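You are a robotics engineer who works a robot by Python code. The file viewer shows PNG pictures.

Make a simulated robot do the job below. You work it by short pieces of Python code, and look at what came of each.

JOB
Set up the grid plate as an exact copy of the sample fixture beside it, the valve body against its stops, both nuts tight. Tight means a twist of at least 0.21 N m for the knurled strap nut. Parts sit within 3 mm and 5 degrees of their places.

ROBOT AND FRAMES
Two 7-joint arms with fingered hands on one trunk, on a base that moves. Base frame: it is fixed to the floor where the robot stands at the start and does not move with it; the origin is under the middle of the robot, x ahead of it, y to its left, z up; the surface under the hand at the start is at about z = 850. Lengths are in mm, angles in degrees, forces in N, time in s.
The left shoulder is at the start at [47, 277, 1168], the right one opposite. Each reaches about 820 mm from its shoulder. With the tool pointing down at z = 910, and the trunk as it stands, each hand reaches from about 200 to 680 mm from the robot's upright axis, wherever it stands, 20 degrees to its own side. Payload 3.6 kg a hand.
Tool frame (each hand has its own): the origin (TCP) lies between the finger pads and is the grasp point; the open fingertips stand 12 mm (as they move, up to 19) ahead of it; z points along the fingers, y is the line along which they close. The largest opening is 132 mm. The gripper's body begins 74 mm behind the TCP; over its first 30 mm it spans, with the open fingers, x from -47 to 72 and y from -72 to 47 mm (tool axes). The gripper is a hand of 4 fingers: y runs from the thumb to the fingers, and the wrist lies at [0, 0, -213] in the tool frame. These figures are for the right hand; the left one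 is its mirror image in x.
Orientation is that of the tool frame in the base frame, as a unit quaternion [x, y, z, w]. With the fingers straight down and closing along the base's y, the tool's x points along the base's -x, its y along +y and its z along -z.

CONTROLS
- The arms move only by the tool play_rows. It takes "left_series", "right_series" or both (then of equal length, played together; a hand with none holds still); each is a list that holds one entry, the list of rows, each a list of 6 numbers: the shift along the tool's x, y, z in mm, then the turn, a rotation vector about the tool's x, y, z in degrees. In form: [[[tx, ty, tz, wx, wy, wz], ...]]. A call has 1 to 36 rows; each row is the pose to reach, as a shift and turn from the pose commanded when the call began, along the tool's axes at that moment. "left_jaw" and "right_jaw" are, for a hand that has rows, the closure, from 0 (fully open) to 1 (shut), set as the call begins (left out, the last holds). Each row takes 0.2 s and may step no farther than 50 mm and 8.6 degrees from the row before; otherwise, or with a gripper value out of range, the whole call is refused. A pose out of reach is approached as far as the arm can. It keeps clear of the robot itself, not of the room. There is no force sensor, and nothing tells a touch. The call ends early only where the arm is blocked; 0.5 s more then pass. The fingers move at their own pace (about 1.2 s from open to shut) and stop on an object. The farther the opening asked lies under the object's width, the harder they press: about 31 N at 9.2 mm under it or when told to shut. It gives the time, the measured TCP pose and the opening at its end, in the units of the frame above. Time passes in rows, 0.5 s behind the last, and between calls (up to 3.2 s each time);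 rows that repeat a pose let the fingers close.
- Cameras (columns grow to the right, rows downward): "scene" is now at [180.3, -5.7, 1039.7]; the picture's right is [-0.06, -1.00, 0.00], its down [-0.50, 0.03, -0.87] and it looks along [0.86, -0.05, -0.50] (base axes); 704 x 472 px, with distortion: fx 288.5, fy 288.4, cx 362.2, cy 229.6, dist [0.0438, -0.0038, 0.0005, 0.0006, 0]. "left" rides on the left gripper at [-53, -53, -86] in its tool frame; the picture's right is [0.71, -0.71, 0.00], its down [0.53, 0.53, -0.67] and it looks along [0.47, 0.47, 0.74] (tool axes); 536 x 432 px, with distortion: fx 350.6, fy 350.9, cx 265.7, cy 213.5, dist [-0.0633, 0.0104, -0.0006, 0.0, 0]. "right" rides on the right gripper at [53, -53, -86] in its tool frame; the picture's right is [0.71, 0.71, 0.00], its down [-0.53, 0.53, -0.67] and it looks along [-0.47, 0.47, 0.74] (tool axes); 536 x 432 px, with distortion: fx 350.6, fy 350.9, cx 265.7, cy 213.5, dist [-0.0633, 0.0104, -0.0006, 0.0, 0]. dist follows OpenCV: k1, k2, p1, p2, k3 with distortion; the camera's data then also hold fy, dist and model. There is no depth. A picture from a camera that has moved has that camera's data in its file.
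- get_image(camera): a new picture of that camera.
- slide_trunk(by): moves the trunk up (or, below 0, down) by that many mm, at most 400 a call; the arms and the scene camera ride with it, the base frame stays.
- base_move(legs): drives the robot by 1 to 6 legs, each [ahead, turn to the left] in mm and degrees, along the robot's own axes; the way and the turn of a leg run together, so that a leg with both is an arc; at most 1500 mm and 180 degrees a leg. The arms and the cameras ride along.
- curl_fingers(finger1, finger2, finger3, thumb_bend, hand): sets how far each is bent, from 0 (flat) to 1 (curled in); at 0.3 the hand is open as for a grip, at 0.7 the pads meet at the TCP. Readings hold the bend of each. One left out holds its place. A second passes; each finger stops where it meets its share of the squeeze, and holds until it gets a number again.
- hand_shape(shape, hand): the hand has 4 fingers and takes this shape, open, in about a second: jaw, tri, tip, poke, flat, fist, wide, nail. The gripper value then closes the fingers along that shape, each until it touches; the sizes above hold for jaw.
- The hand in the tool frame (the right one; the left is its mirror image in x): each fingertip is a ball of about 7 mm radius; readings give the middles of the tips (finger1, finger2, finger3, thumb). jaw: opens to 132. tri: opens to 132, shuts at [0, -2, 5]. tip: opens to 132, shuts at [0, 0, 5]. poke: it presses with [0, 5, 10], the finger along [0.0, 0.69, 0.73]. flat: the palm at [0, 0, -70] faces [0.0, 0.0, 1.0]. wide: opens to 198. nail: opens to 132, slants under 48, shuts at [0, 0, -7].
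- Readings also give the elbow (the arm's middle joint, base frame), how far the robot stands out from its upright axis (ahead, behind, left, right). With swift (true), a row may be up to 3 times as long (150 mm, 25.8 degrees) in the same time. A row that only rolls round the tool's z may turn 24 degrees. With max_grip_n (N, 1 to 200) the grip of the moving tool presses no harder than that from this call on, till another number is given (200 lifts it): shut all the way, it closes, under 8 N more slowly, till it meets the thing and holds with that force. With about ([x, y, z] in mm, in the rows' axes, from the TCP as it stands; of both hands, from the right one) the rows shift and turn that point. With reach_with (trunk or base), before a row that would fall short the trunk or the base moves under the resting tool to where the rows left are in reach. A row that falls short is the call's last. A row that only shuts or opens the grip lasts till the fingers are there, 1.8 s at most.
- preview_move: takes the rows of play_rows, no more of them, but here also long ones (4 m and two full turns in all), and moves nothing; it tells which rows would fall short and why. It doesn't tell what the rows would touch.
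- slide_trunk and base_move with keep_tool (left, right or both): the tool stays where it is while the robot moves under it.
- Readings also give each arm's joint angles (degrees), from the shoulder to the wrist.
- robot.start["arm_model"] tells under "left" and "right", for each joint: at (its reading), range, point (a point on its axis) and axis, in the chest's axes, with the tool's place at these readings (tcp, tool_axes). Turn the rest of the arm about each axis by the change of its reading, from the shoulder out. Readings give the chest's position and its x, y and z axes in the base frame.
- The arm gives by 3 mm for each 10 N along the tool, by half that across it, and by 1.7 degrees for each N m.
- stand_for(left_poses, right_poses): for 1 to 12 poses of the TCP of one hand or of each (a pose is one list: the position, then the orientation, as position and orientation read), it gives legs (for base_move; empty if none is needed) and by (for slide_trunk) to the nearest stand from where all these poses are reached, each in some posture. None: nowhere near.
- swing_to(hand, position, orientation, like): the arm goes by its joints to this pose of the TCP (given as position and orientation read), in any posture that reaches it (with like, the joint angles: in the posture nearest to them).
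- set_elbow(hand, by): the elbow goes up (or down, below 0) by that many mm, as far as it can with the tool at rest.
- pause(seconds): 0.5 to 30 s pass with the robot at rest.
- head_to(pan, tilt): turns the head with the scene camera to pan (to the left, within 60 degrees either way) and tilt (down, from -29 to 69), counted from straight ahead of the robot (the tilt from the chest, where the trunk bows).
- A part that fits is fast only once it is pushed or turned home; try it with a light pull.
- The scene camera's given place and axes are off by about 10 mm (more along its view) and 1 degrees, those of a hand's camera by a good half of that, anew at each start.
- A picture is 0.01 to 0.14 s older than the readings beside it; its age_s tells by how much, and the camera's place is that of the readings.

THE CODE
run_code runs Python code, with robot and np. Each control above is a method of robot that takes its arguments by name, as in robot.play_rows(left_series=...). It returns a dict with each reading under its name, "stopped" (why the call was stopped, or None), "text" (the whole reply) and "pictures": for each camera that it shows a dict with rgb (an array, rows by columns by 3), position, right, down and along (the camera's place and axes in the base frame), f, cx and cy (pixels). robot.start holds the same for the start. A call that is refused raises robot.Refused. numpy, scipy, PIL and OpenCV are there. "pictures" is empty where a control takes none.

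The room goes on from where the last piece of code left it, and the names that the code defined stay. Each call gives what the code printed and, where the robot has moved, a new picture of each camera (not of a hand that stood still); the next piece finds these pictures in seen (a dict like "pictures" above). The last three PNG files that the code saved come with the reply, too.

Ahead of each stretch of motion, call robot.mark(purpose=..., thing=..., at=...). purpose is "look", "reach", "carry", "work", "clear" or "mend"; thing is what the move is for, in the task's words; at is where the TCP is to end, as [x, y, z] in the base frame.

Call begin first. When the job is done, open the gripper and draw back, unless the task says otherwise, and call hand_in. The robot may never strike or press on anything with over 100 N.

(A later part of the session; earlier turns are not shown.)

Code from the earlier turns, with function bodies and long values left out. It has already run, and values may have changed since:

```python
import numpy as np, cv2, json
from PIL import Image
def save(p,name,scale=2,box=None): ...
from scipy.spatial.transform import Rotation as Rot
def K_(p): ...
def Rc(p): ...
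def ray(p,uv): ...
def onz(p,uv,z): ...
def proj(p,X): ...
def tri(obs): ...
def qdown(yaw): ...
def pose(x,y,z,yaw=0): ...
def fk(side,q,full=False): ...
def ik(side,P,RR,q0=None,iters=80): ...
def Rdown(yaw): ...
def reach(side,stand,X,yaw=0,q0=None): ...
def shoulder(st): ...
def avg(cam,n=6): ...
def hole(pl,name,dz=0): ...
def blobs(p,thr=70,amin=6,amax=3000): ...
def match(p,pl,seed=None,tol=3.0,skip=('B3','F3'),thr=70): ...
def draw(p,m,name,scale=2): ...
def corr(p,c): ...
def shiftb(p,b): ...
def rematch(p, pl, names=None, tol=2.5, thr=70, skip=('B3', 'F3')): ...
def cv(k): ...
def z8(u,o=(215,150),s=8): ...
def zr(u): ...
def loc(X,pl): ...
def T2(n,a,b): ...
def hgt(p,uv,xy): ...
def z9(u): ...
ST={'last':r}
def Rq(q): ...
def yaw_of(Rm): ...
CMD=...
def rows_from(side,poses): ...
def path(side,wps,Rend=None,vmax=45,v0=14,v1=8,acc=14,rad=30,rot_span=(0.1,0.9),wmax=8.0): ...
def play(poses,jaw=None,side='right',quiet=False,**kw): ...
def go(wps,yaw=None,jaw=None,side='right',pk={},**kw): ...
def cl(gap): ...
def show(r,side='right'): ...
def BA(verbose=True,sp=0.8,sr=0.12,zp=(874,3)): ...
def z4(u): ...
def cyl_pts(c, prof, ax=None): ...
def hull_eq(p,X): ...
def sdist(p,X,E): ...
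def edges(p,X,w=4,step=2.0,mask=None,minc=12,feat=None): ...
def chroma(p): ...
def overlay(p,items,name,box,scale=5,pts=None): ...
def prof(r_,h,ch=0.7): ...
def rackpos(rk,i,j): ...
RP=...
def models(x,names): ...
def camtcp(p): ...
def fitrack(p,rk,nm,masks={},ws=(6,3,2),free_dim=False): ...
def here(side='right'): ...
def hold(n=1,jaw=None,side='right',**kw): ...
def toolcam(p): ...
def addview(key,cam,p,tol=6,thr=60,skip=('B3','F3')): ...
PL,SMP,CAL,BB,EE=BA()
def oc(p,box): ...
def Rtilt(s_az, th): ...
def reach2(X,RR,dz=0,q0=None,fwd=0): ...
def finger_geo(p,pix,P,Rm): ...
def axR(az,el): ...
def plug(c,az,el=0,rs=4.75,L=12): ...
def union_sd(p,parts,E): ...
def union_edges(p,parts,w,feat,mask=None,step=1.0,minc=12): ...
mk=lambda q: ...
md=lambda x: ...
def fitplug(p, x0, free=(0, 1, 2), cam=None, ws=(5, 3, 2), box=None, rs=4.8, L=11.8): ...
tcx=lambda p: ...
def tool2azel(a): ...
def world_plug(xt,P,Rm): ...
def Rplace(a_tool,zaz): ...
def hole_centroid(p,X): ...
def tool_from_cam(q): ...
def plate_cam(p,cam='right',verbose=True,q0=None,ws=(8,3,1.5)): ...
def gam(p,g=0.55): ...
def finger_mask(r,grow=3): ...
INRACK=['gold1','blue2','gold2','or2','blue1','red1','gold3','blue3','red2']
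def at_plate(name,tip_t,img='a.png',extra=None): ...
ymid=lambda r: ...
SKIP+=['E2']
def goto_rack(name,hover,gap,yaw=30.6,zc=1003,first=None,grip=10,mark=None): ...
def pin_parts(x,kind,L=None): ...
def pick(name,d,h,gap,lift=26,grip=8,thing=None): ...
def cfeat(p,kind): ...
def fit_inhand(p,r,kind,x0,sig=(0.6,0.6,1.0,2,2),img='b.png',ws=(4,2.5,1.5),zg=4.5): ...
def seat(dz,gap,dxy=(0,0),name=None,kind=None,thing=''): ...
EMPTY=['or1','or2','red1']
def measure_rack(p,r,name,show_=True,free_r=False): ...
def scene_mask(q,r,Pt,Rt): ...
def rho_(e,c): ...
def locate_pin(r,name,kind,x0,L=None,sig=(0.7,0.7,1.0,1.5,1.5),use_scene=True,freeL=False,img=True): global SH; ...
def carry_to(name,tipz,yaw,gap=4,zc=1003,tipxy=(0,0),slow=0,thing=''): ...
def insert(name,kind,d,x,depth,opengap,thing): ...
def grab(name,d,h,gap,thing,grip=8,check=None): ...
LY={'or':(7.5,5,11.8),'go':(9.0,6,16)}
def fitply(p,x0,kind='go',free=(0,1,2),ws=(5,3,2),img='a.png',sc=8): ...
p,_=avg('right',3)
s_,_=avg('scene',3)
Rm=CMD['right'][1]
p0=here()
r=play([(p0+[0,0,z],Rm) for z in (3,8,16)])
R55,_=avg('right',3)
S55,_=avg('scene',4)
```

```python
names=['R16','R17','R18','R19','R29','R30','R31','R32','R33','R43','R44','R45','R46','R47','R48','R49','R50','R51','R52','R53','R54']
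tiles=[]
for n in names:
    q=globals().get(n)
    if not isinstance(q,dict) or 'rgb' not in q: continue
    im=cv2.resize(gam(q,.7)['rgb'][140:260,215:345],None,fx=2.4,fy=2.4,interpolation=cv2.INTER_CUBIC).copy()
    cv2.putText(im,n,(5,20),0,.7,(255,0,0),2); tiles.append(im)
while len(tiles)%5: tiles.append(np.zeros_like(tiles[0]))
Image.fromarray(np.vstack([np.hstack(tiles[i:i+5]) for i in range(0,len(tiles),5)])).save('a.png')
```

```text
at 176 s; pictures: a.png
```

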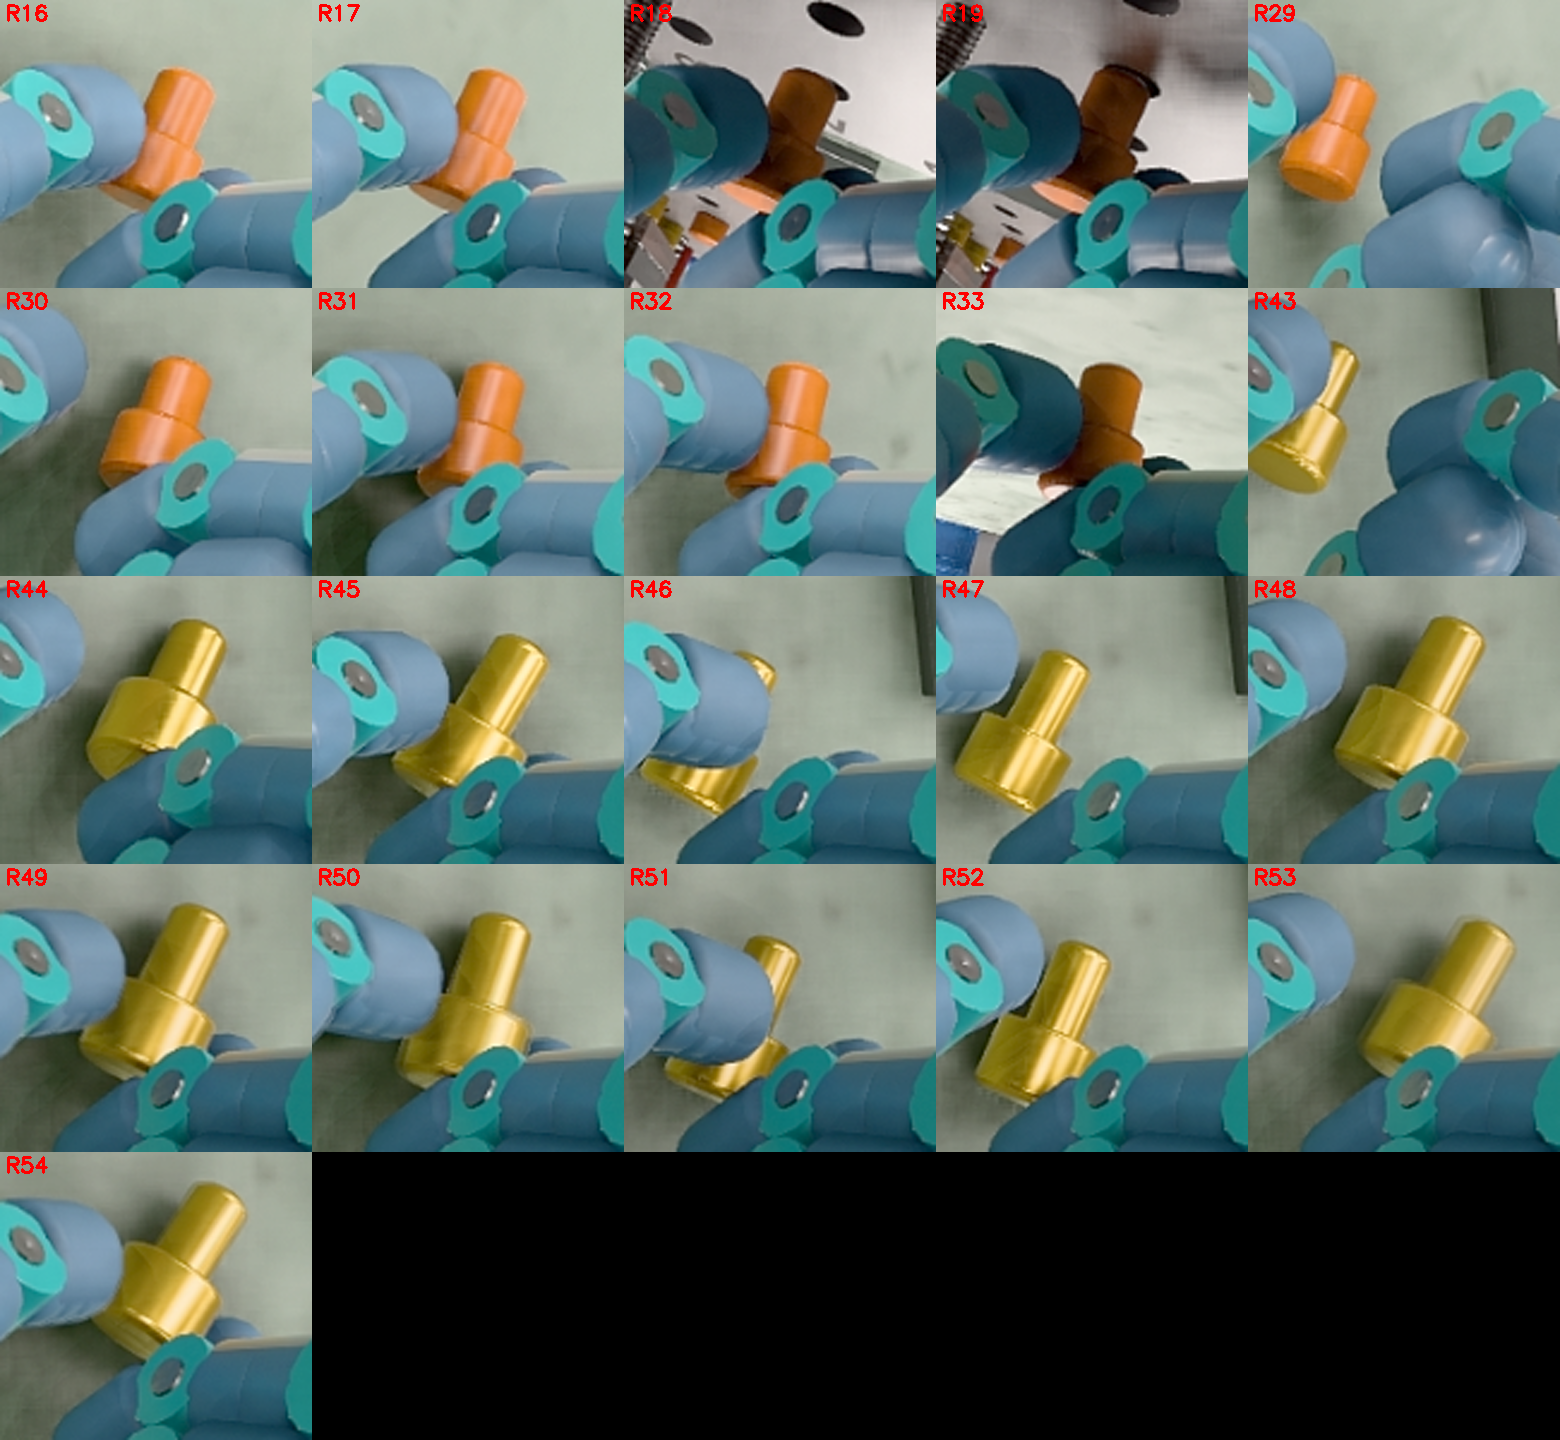

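```python
def sph(c,r_):
    u=np.random.RandomState(0).randn(600,3); return np.array(c)+r_*u/np.linalg.norm(u,axis=1,keepdims=True)
def padparts(y,kind='go'):
    r_,hh,L=LY[kind]; A=axR(y[3],y[4]); rs=4.8
    return [cyl_pts(y[:3],[(r_-1,-hh),(r_,-hh+1),(r_,hh-.3),(r_-.3,hh)],A)[::2],cyl_pts(y[:3],[(rs,hh),(rs,hh-.7+L),(rs-.7,hh+L)],A)[::2]]
tiles=[]
for n in ['R44','R45','R48','R49','R50','R53']:
    q=corr(globals()[n],CAL['right']); Pt,Rt=tool_from_cam(q)
    a=Rt@np.array([.695,0,.719]); c=Pt+Rt@[0,0,5.]
    best=None
    x=fitply(q,[c[0],c[1],c[2],np.degrees(np.arctan2(a[1],a[0])),0],free=(0,1,2,3),ws=(10,6,4,2),img=None)
    av=axR(x[3],x[4])[:,2]; d=c-x[:3]
    print(n,'TCP',Pt,'ball-mid minus head centre: axial',(d@av).round(1),'up',d[2].round(1),'in tool',Rt.T@(x[:3]-Pt))
    overlay(gam(q,.7),padparts(x)+[sph(Pt+Rt@[0,-15.9,5],7),sph(Pt+Rt@[0,15.9,5],7)],'t.png',(215,140,345,260),4)
    tiles.append(np.array(Image.open('t.png')))
Image.fromarray(np.vstack([np.hstack(tiles[i:i+3]) for i in (0,3)])).save('a.png')
```

```text
pin [572.4   91.22 855.67 141.61   0.  ] med 0.27 130
R44 TCP [573.72  87.49 863.69] ball-mid minus head centre: axial 0.1 up 4.4 in tool [-2.99  1.73  8.25]
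pin [573.57  88.67 859.   134.82   0.  ] med 0.23 119
R45 TCP [573.85  87.57 863.78] ball-mid minus head centre: axial 2.5 up 1.2 in tool [-2.61  0.59  4.12]
pin [576.08  85.59 859.43 138.49   0.  ] med 0.22 172
R48 TCP [578.43  83.38 863.01] ball-mid minus head centre: axial 0.4 up 0.1 in tool [-0.33 -0.23  4.8 ]
pin [575.87  84.52 859.1  141.04   0.  ] med 0.26 127
R49 TCP [578.28  84.5  861.25] ball-mid minus head centre: axial 1.7 up -1.3 in tool [-0.27 -1.76  2.69]
pin [578.16  84.14 859.74 149.46   0.  ] med 0.31 113
R50 TCP [578.29  84.41 861.16] ball-mid minus head centre: axial 3.5 up -2.1 in tool [-1.07 -0.35  0.92]
pin [587.43  94.2  850.46 156.2    0.  ] med 0.79 76
R53 TCP [588.1   83.09 862.06] ball-mid minus head centre: axial -1.6 up 8.1 in tool [-3.45  8.56 13.16]
at 176 s; pictures: t.png, a.png
```

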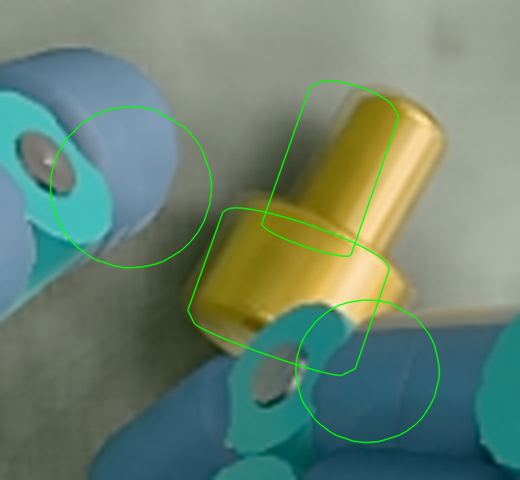

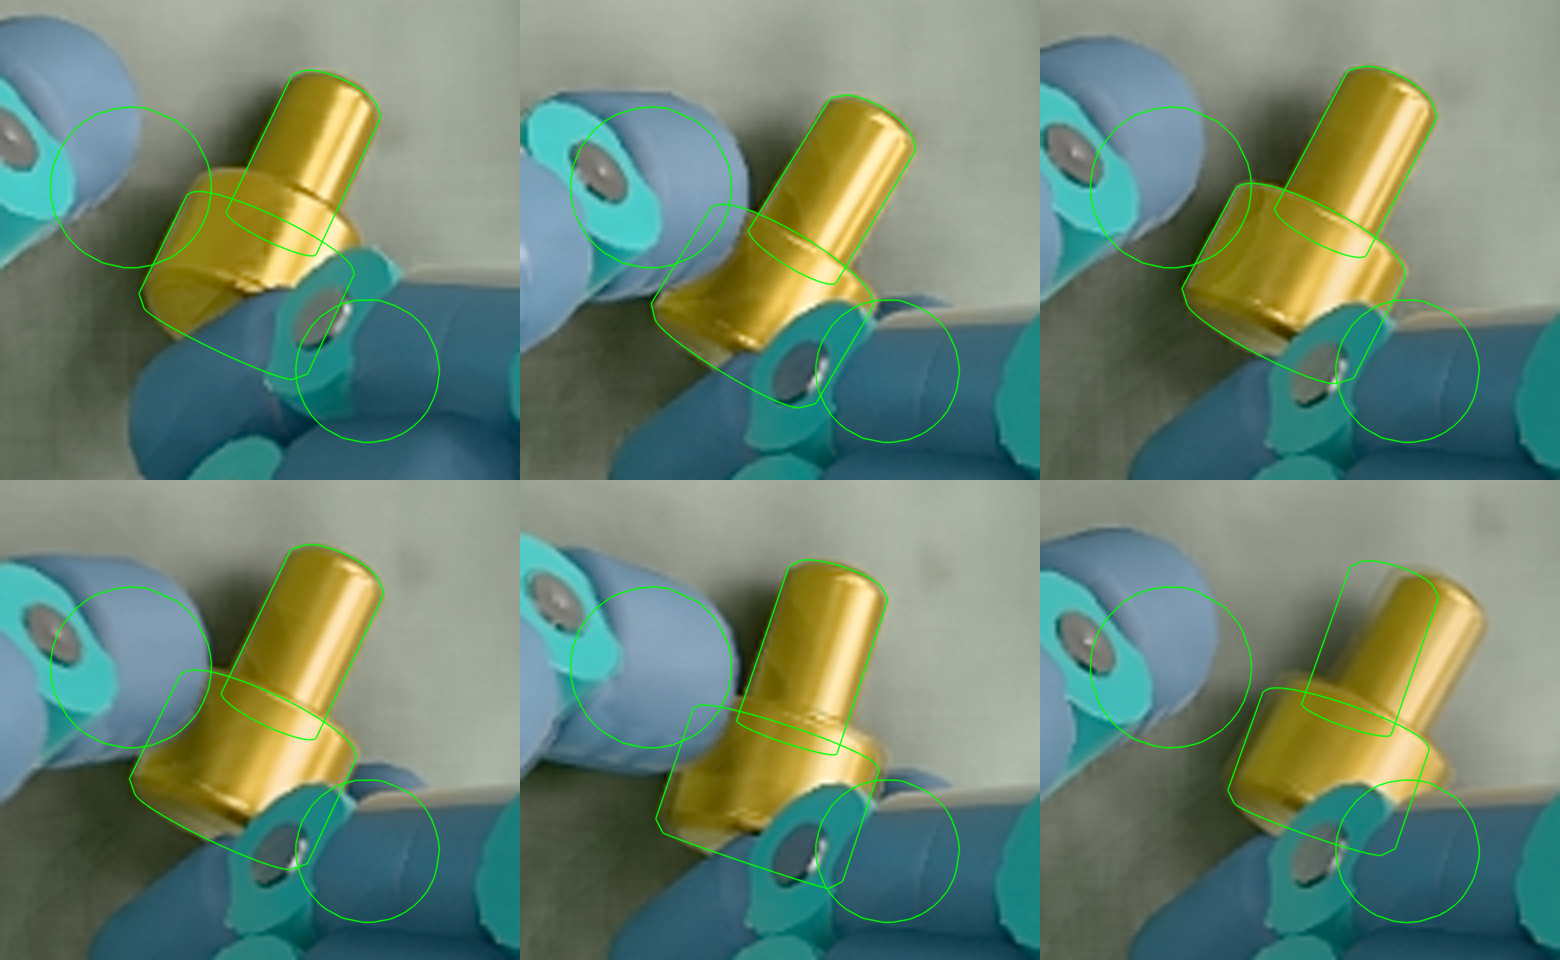

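```python
robot.mark(purpose="mend", thing="gold pad", at=here().tolist())
r=robot.curl_fingers(finger2=0.57,thumb_bend=0.57,hand='right'); ST['last']=r; show(r); print(r['right_position'])
R56,ps_=avg('right',3); q=corr(R56,CAL['right']); Pt,Rt=tool_from_cam(q); print(Pt)
print([np.abs(ps_[0]['rgb'][140:240,220:320].astype(int)-k['rgb'][140:240,220:320]).mean().round(2) for k in ps_[1:]])
save(gam(q,.7),'b.png',7,(200,120,340,260))
tc=toolcam(R56); d=ray(tc,[283,234])[0]
for yy in (-8,-9,-10): print('f1 joint',tc['position']+d*(yy-tc['position'][1])/d[1])
```

```text
[[-10.3, 0.0, -17.2], [0.1, 19.1, 7.7], [16.8, 0.0, -39.7], [0.0, -22.8, -0.5]] [0.86, 0.62, 1.0, 0.56] [46.6, 67.5, -88.2, 92.6, 136.9, -45.9, -20.4]
[589.5, 81.9, 878.6]
[587.55  82.1  878.15]
[np.float64(6.99), np.float64(2.45)]
f1 joint [  8.48  -8.   -18.53]
f1 joint [  9.34  -9.   -19.83]
f1 joint [ 10.2  -10.   -21.12]
at 177 s; pictures: scene, right, b.png
```

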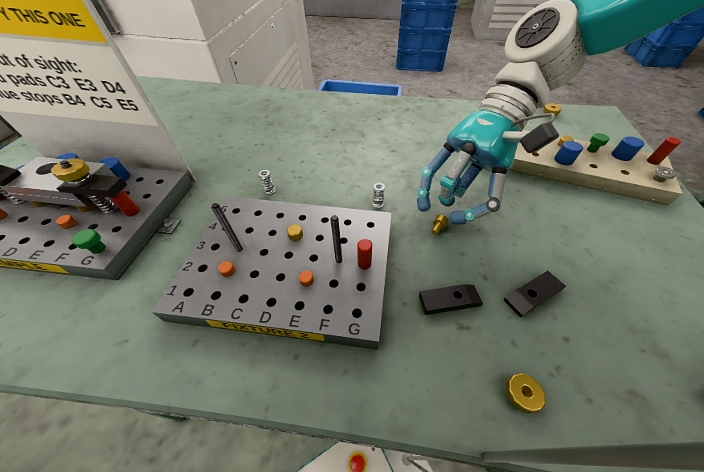

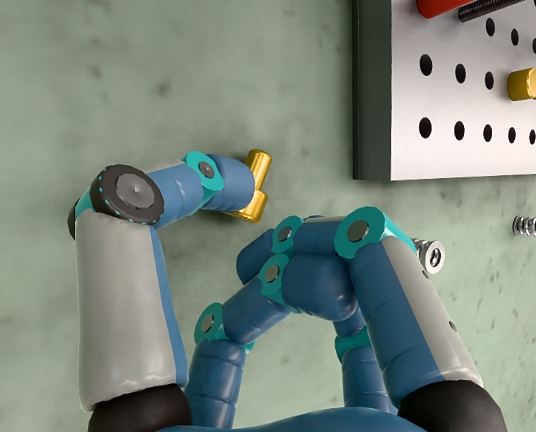

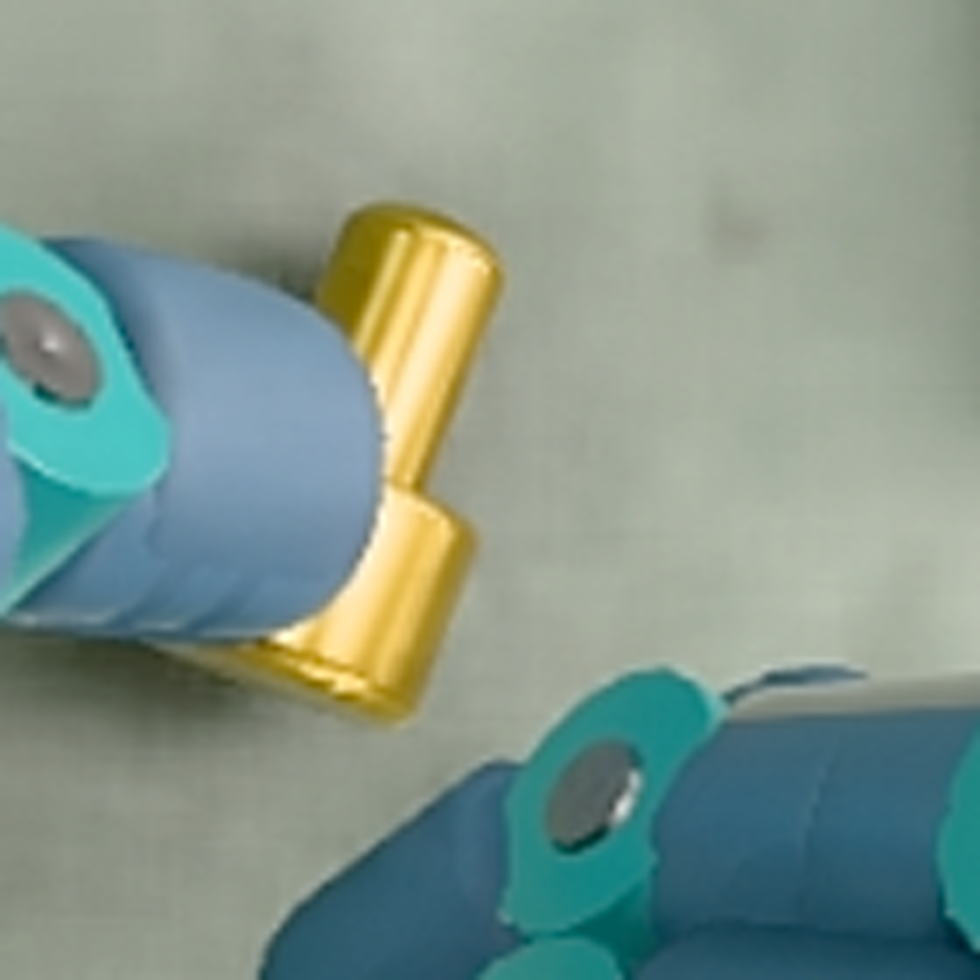

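```python
r=robot.pause(seconds=0.5); show(r)
r=robot.pause(seconds=0.5); show(r); ST['last']=r
print({k:v for k,v in robot.start.items() if k not in('pictures','arm_model','text')}.keys())
```

```text
[[-10.3, 0.0, -17.2], [0.3, 22.0, 6.6], [16.8, 0.0, -39.7], [0.0, -25.5, 1.9]] [0.86, 0.6, 1.0, 0.56] [46.7, 67.5, -88.2, 92.6, 136.9, -45.9, -20.4]
[[-10.3, 0.0, -17.2], [0.3, 24.5, 6.8], [16.8, 0.0, -39.7], [0.0, -29.2, 4.6]] [0.86, 0.58, 1.0, 0.56] [46.7, 67.5, -88.2, 92.6, 136.9, -45.9, -20.4]
dict_keys(['stopped', 'time', 'left_position', 'left_orientation', 'left_finger_gap', 'left_shape', 'left_bend', 'left_fingertips', 'left_joint angles', 'left_elbow', 'right_position', 'right_orientation', 'right_finger_gap', 'right_shape', 'right_bend', 'right_fingertips', 'right_joint angles', 'right_elbow', 'trunk travel left (down, up)', 'robot x, y, heading', 'stands out', 'chest position', 'chest axes', 'head pan, tilt'])
at 178 s; pictures: scene, right
```

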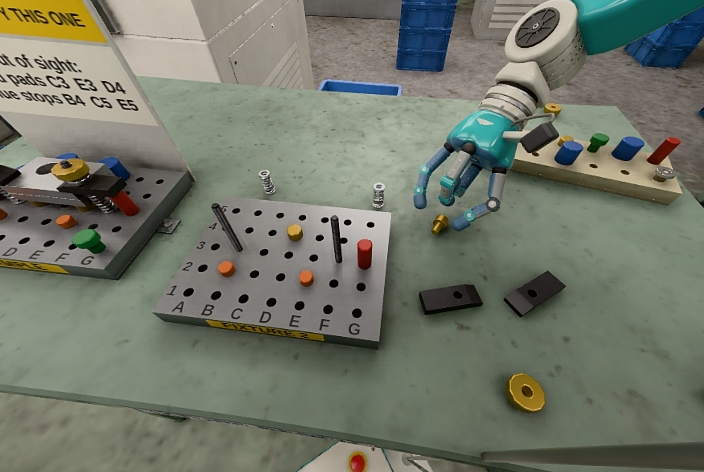

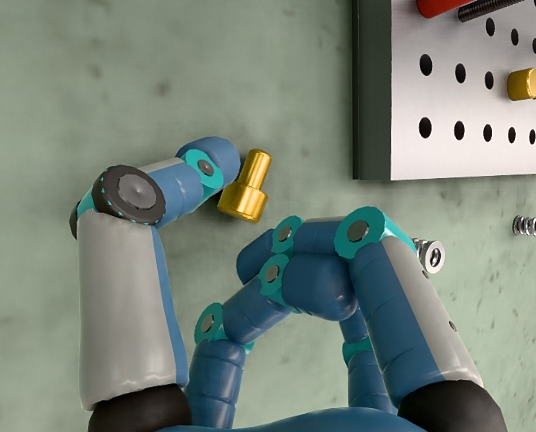

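```python
R57,ps_=avg('right',3); q=corr(R57,CAL['right']); Pt,Rt=tool_from_cam(q); print(Pt,here())
c=onz(q,[241,203],859.9); t=onz(q,[259,156],859.9); az=np.degrees(np.arctan2(*(t-c)[1::-1])); print(c,t,az)
x57=fitply(q,[c[0],c[1],859.9,az,0],free=(0,1,3),ws=(6,4,2),img=None)
x57b=fitply(q,x57,free=(0,1,2,3),ws=(3,2),img='a.png')
print('tool az',np.degrees(np.arctan2(Rt[1,2],Rt[0,2])), 'tilt',np.degrees(np.arccos(-Rt[2,2])))
```

```text
[587.57  82.   878.15] [590.61  81.98 877.19]
[582.4   76.07 859.9 ] [563.98  84.51 859.9 ] 155.38795614449188
pin [581.85  76.46 859.9  154.34   0.  ] med 0.4 164
pin [581.96  77.87 857.38 154.47   0.  ] med 0.27 167
tool az 143.9843060515725 tilt 45.885110768260944
at 178 s; pictures: a.png
```

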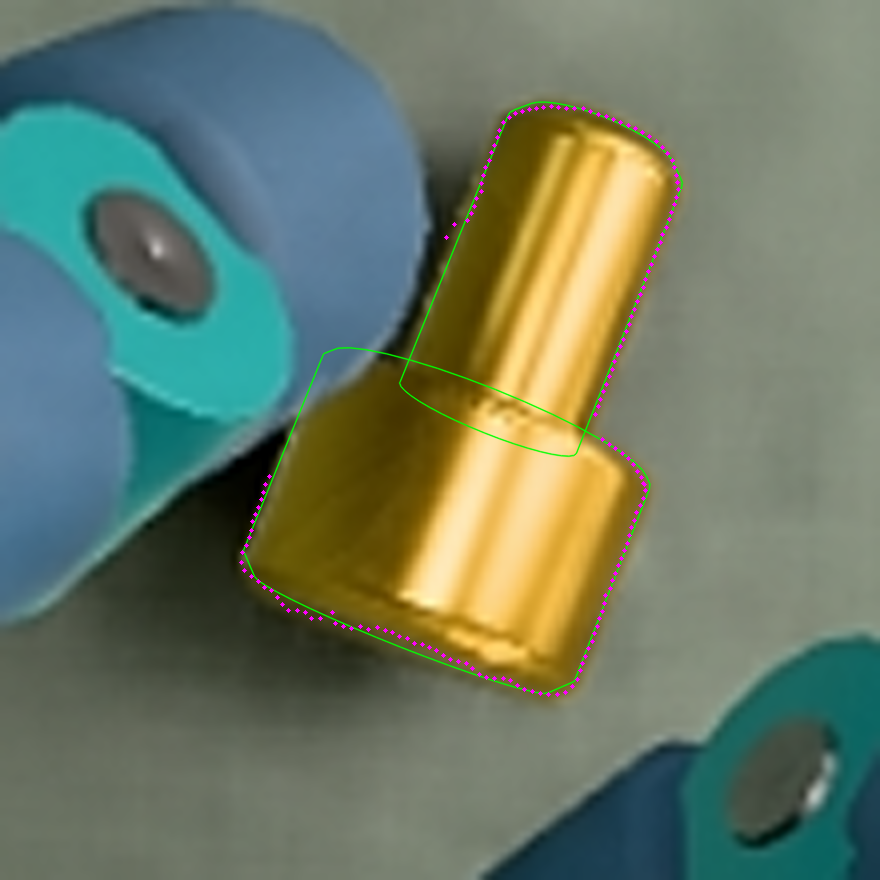

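```python
azp=154.4; Rn=Rtilt(azp+180,-46); av=axR(azp,0)[:,2]
print(Rn[:,2],Rn[:,0],Rot.from_matrix(Rn@CMD['right'][1].T).as_rotvec(degrees=True))
cp=np.array([581.9,76.8,859.3]); tgt=cp-2.0*av+[0,0,2.0]-5*Rn[:,2]-[-3,0,1.0]; print(tgt)
ps=path('right',[tgt+[0,0,9],tgt],Rn,vmax=8,v0=5,v1=2.5,acc=3,rad=5,rot_span=(0,.6),wmax=5)
pv=robot.preview_move(right_series=[rows_from('right',ps)]); print(pv['text'][:200])
if 'every row' in pv['text']:
    robot.mark(purpose="mend", thing="gold pad", at=tgt.tolist())
    r=play(ps,max_grip_n=4); show(r)
    R58,ps_=avg('right',2); q=corr(R58,CAL['right']); Pt,Rt=tool_from_cam(q); print(Pt)
    x58=fitply(q,np.r_[cp,azp,0],free=(0,1,2,3),ws=(6,4,2),img='a.png',sc=6)
    av=axR(x58[3],0)[:,2]; d=Pt+Rt@[0,0,5]-x58[:3]; print('axial',d@av,'up',d[2],'side',d@Rt[:,1])
```

```text
[-0.65  0.31 -0.69] [-0.63  0.3   0.72] [ 0.  -0.  10.4]
[589.95  74.38 863.77]
every row is in reach
right fingertips at the last pose, as now bent (base frame): [[605.0, 66.0, 869.0], [594.0, 99.0, 860.0], [603.0, 67.0, 905.0], [572.0, 50.0, 861.0]]
t179.5 n4 stop=None pos[587.3  73.8 864.3] err[-2.65 -0.58  0.53] rot[-0.08  0.05 -0.35] gap23.3
[[-10.3, 0.0, -17.2], [-0.1, 28.7, 6.4], [16.8, 0.0, -39.7], [0.0, -29.2, 4.6]] [0.86, 0.56, 1.0, 0.56] [48.4, 63.3, -89.9, 86.0, 136.0, -54.0, -27.4]
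[587.45  74.46 864.92]
pin [582.84  76.8  859.58 155.09   0.  ] med 0.18 175
axial -1.5598326740914008 up 1.8783375310664496 side -0.08209947990864945
at 180 s; pictures: scene, right, a.png
```

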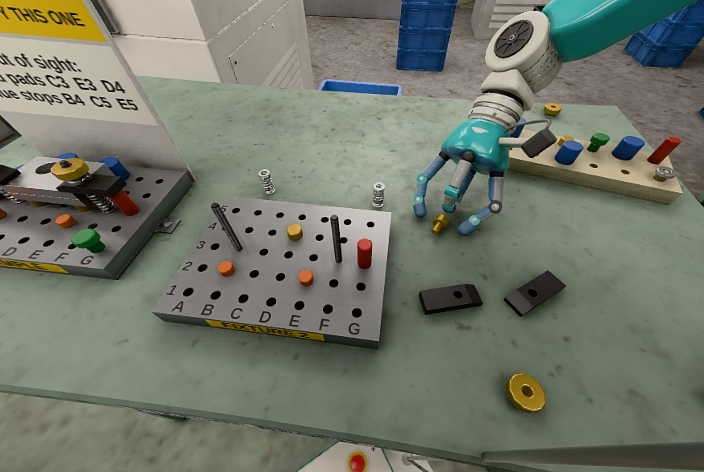

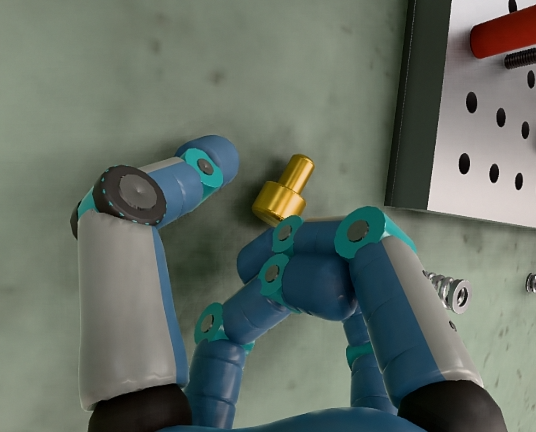

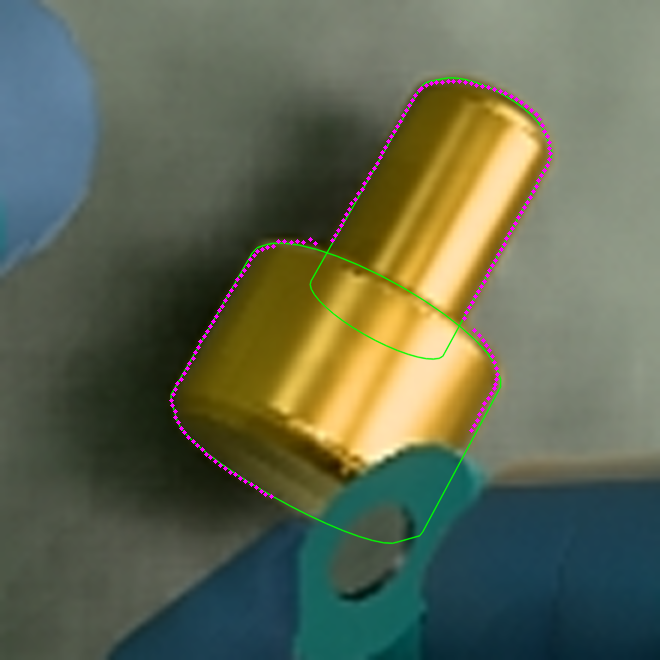

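```python
robot.mark(purpose="mend", thing="gold pad", at=here().tolist())
tiles=[]
def snap(r,lab=''):
    p=robot.get_image(camera='right')['pictures']['right']
    im=cv2.resize(gam(p,.7)['rgb'][135:255,205:335],None,fx=3,fy=3,interpolation=cv2.INTER_CUBIC).copy(); cv2.putText(im,str(r['time'])+lab,(5,20),0,.7,(255,0,0),2); tiles.append(im)
    t=r['right_fingertips']; print(r['time'],t[1],t[3],r['right_bend'],r['right_position']); return p
def sheet(name='a.png',k=4):
    T=list(tiles)
    while len(T)%k: T.append(np.zeros_like(T[0]))
    Image.fromarray(np.vstack([np.hstack(T[i:i+k]) for i in range(0,len(T),k)])).save(name)
r=robot.curl_fingers(finger2=0.67,thumb_bend=0.67,hand='right'); snap(r)
for i in range(3):
    t=r['right_fingertips']; w=t[1][1]-t[3][1]
    r=robot.pause(seconds=0.5); snap(r); t=r['right_fingertips']
    if abs(w-(t[1][1]-t[3][1]))<0.3: break
ST['last']=r; sheet()
```

```text
180.8 [0.7, 25.8, 6.7] [0.0, -25.4, 8.4] [0.86, 0.57, 1.0, 0.62] [587.6, 73.8, 864.3]
181.3 [0.7, 25.8, 6.7] [0.2, -20.1, 7.1] [0.86, 0.58, 1.0, 0.64] [587.5, 73.8, 864.3]
181.8 [-0.2, 23.4, 8.0] [-0.5, -13.5, 6.4] [0.86, 0.59, 1.0, 0.67] [587.5, 73.8, 864.3]
182.7 [0.7, 18.7, 7.2] [-0.9, -10.3, 4.6] [0.86, 0.62, 1.0, 0.7] [587.5, 73.9, 864.4]
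at 183 s; pictures: scene, right, a.png
```

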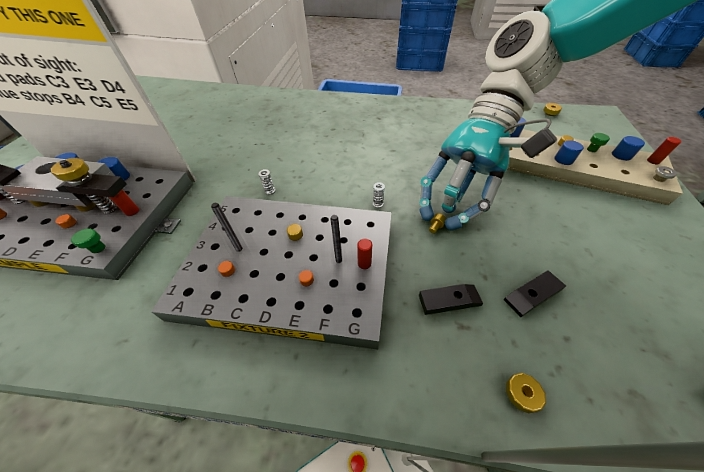

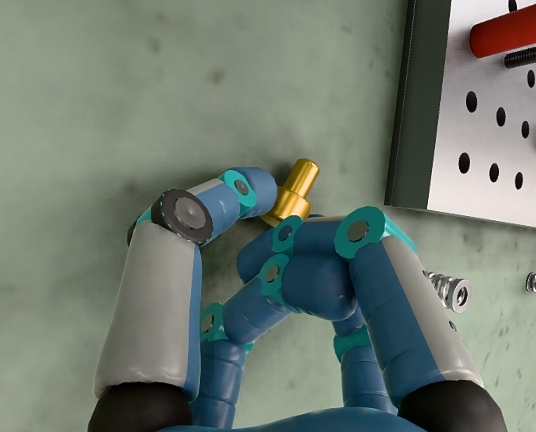

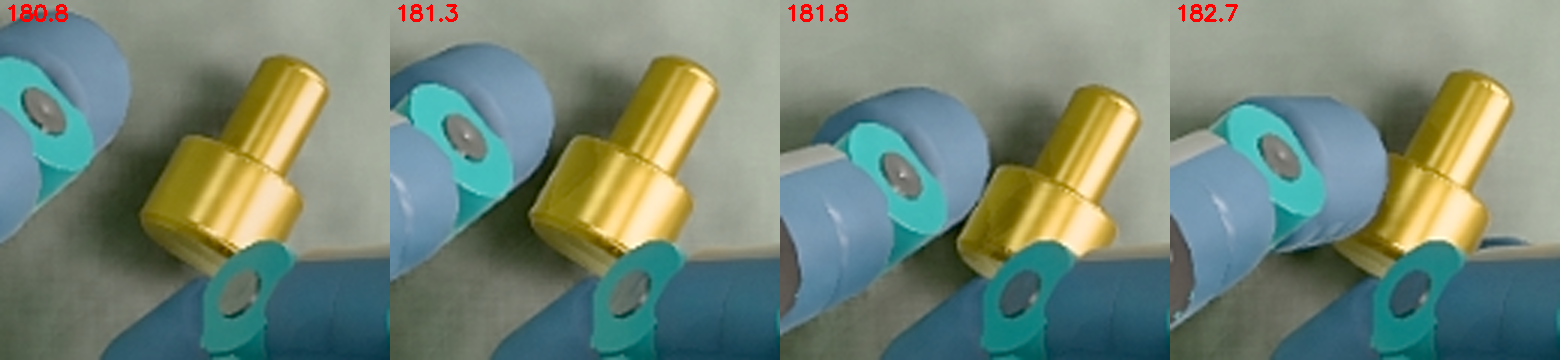

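```python
tiles.clear()
Rm=CMD['right'][1]; p0=here()
robot.mark(purpose="mend", thing="gold pad", at=(p0+[0,0,3]).tolist())
p=robot.get_image(camera='right')['pictures']['right']; tiles.append(cv2.resize(gam(p,.7)['rgb'][135:255,205:335],None,fx=3,fy=3,interpolation=cv2.INTER_CUBIC))
r=play([(p0+[0,0,z],Rm) for z in (1.5,3)]); snap(r)
t=r['right_fingertips']
if np.hypot(t[1][1]-t[3][1],t[1][2]-t[3][2])>27.5:
    r=play([(p0+[0,0,z],Rm) for z in (6,10)]); snap(r)
sheet()
S59,_=avg('scene',3); save(gam(S59,.7),'b.png',12,(405,180,485,240))
```

```text
t183.6 n2 stop=None pos[587.5  75.7 867.2] err[-2.45  1.32  0.43] rot[-0.09  0.2  -0.47] gap11.1
183.6 [-0.4, 16.6, 7.0] [1.0, -11.4, 4.1] [0.86, 0.63, 1.0, 0.7] [587.5, 75.7, 867.2]
t184.6 n2 stop=None pos[586.9  73.9 874.5] err[-3.05 -0.48  0.73] rot[0.01 0.13 0.12] gap9.7
184.6 [-0.5, 15.3, 6.8] [1.0, -9.2, 3.6] [0.86, 0.64, 1.0, 0.69] [586.9, 73.9, 874.5]
at 185 s; pictures: scene, right, a.png, b.png
```

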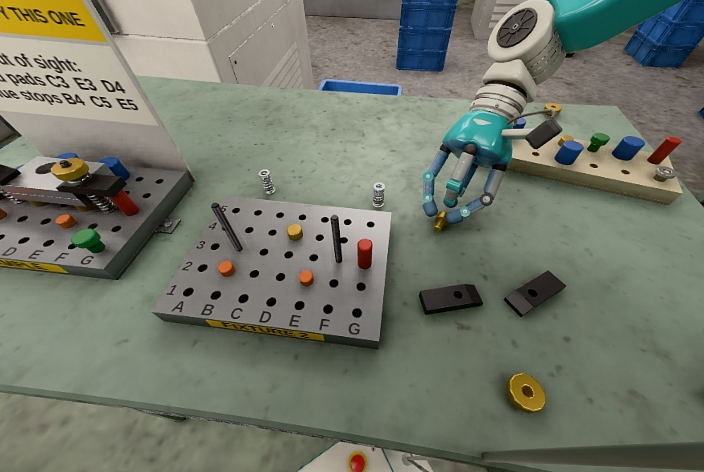

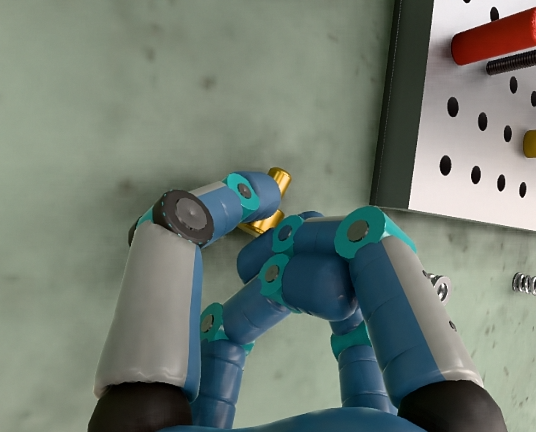

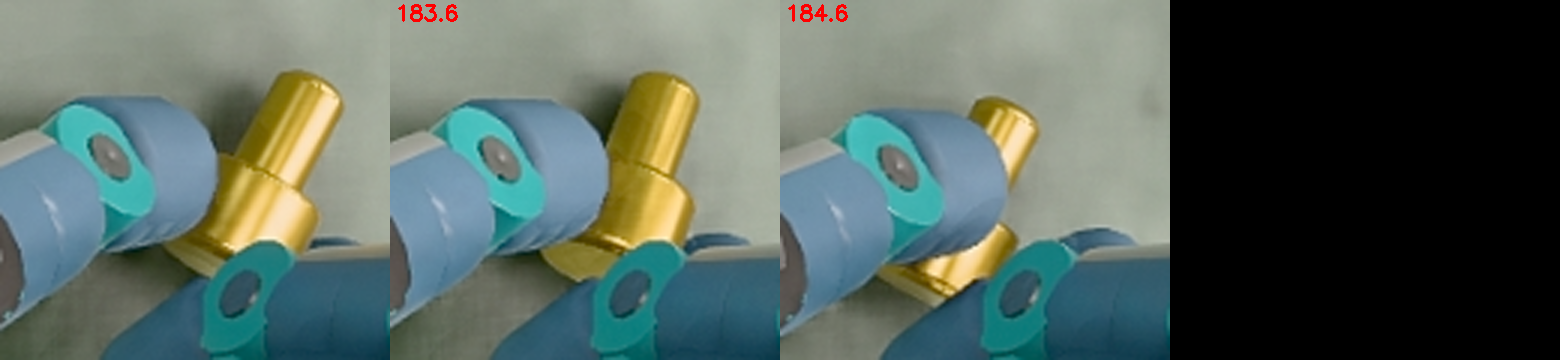

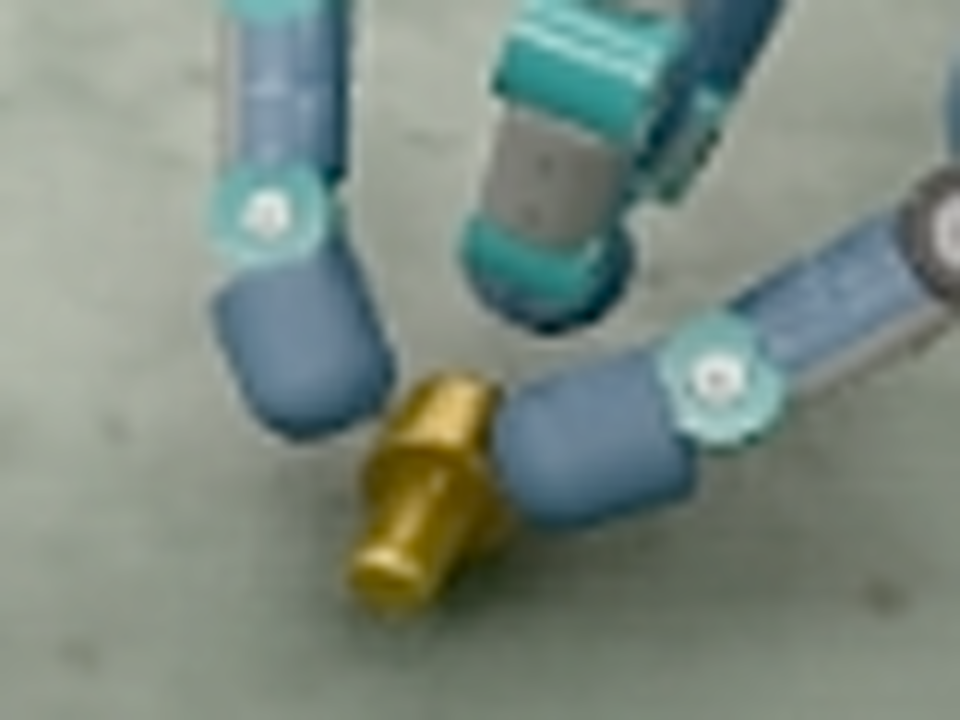

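```python
tiles.clear()
robot.mark(purpose="mend", thing="gold pad", at=here().tolist())
r=hold(1,None,max_grip_n=20); snap(r)
r=robot.curl_fingers(finger1=0.84,finger2=0.58,thumb_bend=0.58,hand='right'); snap(r); show(r); ST['last']=r
R60,ps_=avg('right',3); q=corr(R60,CAL['right']); Pt,Rt=tool_from_cam(q); print(Pt,here())
save(gam(q,.7),'a.png',7,(200,120,340,260))
```

```text
t185.0 n1 stop=None pos[587.   73.8 874.3] err[-2.95 -0.58  0.53] rot[-0.09  0.16  0.16] gap10.1
185.0 [-0.5, 15.3, 6.8] [1.0, -9.2, 3.6] [0.86, 0.64, 1.0, 0.69] [587.0, 73.8, 874.3]
186.2 [-0.6, 28.3, 5.2] [0.3, -27.0, 5.0] [0.84, 0.57, 1.0, 0.57] [586.9, 73.9, 874.3]
[[-10.3, -0.2, -12.9], [-0.6, 28.3, 5.2], [17.7, 0.3, -38.3], [0.3, -27.0, 5.0]] [0.84, 0.57, 1.0, 0.57] [49.3, 64.4, -89.7, 87.7, 135.6, -54.5, -26.4]
[588.23  74.4  874.3 ] [589.95  74.38 873.77]
at 186 s; pictures: scene, right, a.png
```

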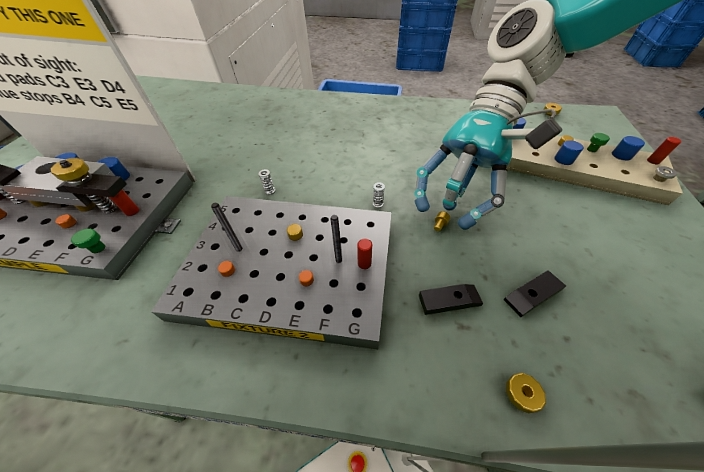

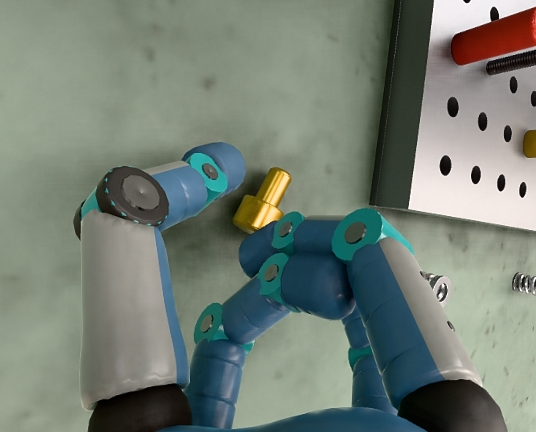

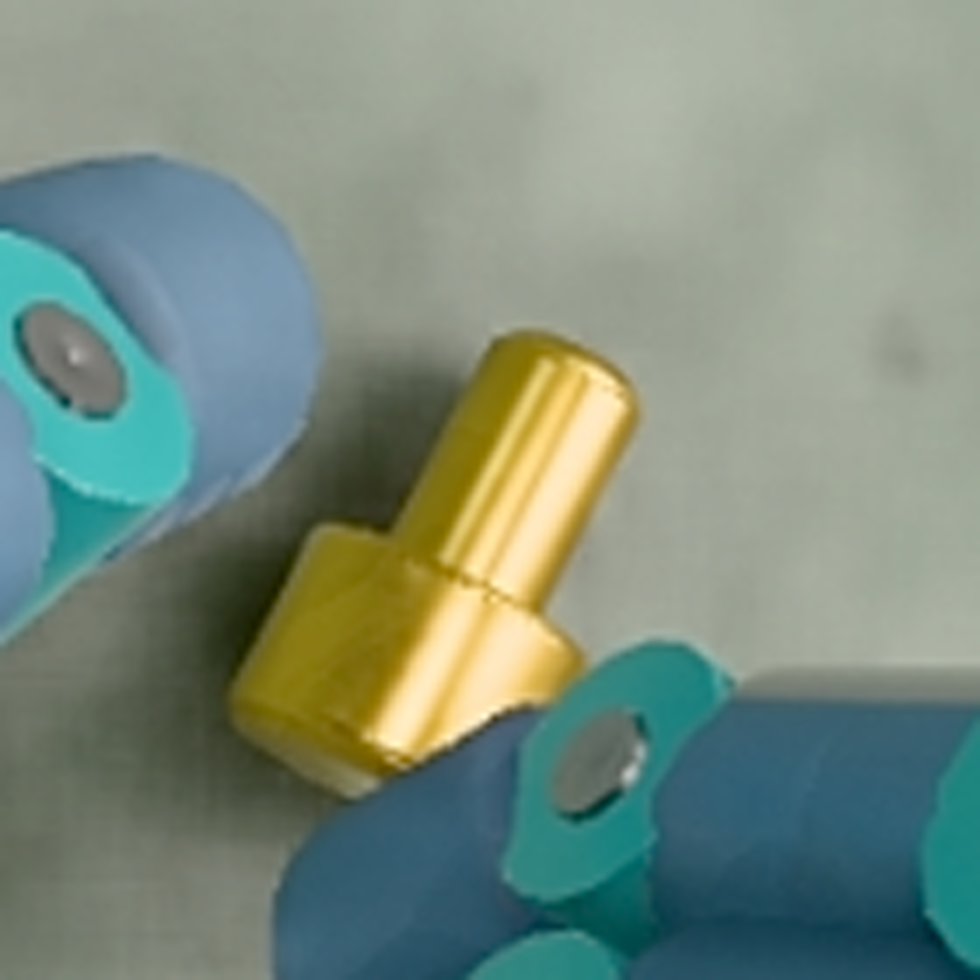

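```python
c=onz(q,[255,213],859.5); t=onz(q,[280,176],859.5); az=np.degrees(np.arctan2(*(t-c)[1::-1])); print(c,t,az)
x60=fitply(q,[c[0],c[1],859.5,az,0],free=(0,1,3),ws=(6,4,2),img='b.png',sc=5)
azp=x60[3]; Rn=Rtilt(azp+180,-46); av=axR(azp,0)[:,2]
tgt=x60[:3]-1.0*av+[0,0,1.6]-5*Rn[:,2]-(Pt-here())*[1,1,0]-[0,0,1.0]; print(tgt,here(),azp)
if abs(azp-154)<12 and np.linalg.norm((tgt-here())[:2])<9:
    ps=path('right',[tgt+[0,0,6],tgt],Rn,vmax=6,v0=4,v1=2.5,acc=3,rad=4,rot_span=(0,.6),wmax=5)
    robot.mark(purpose="mend", thing="gold pad", at=tgt.tolist())
    r=play(ps); show(r)
    R61,ps_=avg('right',2); q=corr(R61,CAL['right']); Pt,Rt=tool_from_cam(q); print(Pt)
    x61=fitply(q,x60,free=(0,1,2,3),ws=(6,4,2),img='a.png',sc=6)
    av=axR(x61[3],0)[:,2]; d=Pt+Rt@[0,0,5]-x61[:3]; print('axial',d@av,'up',d[2],'side',d@Rt[:,1])
```

```text
[587.27  72.56 859.5 ] [571.08  81.64 859.5 ] 150.69573288317343
pin [589.26  74.03 859.5  158.06   0.  ] med 0.14 150
[595.24  72.3  863.57] [589.95  74.38 873.77] 158.06086843491272
t187.2 n3 stop=None pos[594.3  71.8 865.3] err[-0.94 -0.5   1.73] rot[-0.06  0.24 -0.45] gap19.9
[[-10.3, -0.2, -12.9], [-0.6, 28.3, 5.2], [17.7, 0.3, -38.3], [-0.4, -28.1, 6.4]] [0.84, 0.57, 1.0, 0.57] [49.0, 61.8, -89.5, 83.0, 135.1, -58.1, -29.6]
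[593.69  71.98 864.51]
pin [589.19  74.12 859.82 158.21   0.  ] med 0.18 164
axial -1.3630038007377296 up 1.2205446975940504 side -0.2814177690583815
at 187 s; pictures: scene, right, b.png, a.png
```

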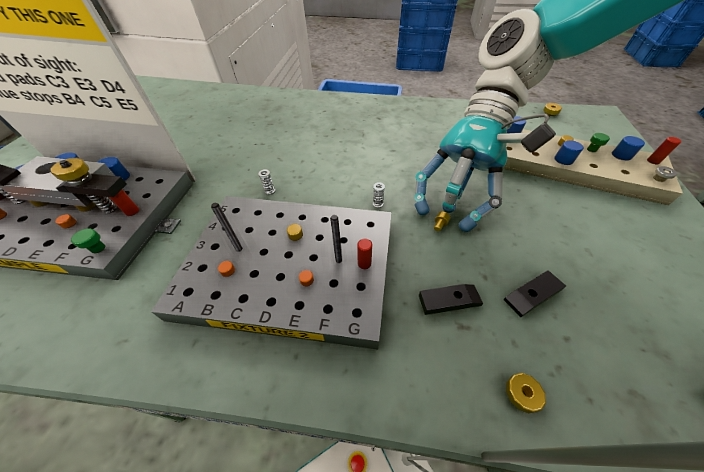

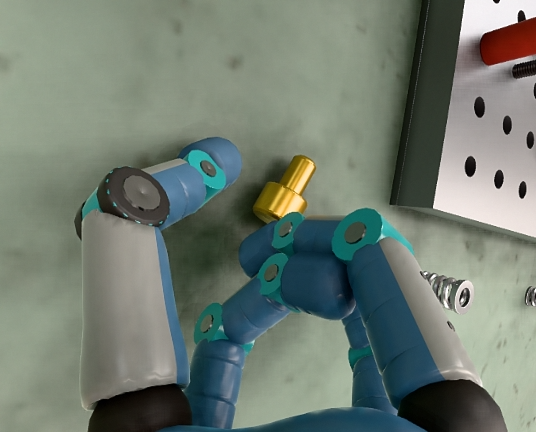

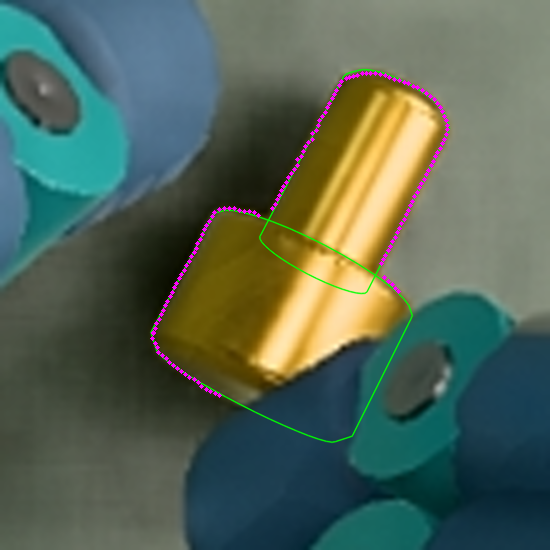

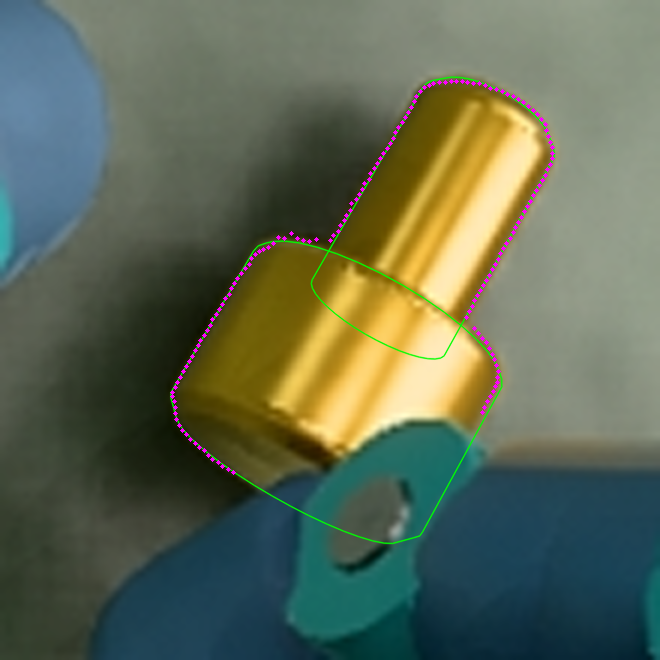

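```python
tiles.clear()
Rm=CMD['right'][1]; p0=here()
robot.mark(purpose="mend", thing="gold pad", at=(p0+[0,0,12]).tolist())
r=robot.curl_fingers(finger2=0.675,thumb_bend=0.675,hand='right'); snap(r)
t=r['right_fingertips']
if np.hypot(t[1][1]-t[3][1],t[1][2]-t[3][2])>32.5:
    r=robot.pause(seconds=0.5); snap(r)
r=play([(p0+[0,0,z],Rm) for z in (2,6,12)]); snap(r)
sheet()
S62,_=avg('scene',3); save(gam(S62,.7),'b.png',12,(405,180,485,240))
```

```text
188.5 [0.0, 13.9, 5.8] [-0.9, -12.8, 4.8] [0.84, 0.65, 1.0, 0.7] [594.2, 71.6, 865.2]
t189.6 n3 stop=None pos[592.4  72.8 877.2] err[-2.84  0.5   1.63] rot[-0.12  0.25 -0.3 ] gap7.6
189.6 [0.5, 14.9, 6.2] [0.2, -11.2, 3.8] [0.84, 0.65, 1.0, 0.7] [592.4, 72.8, 877.2]
at 190 s; pictures: scene, right, a.png, b.png
```

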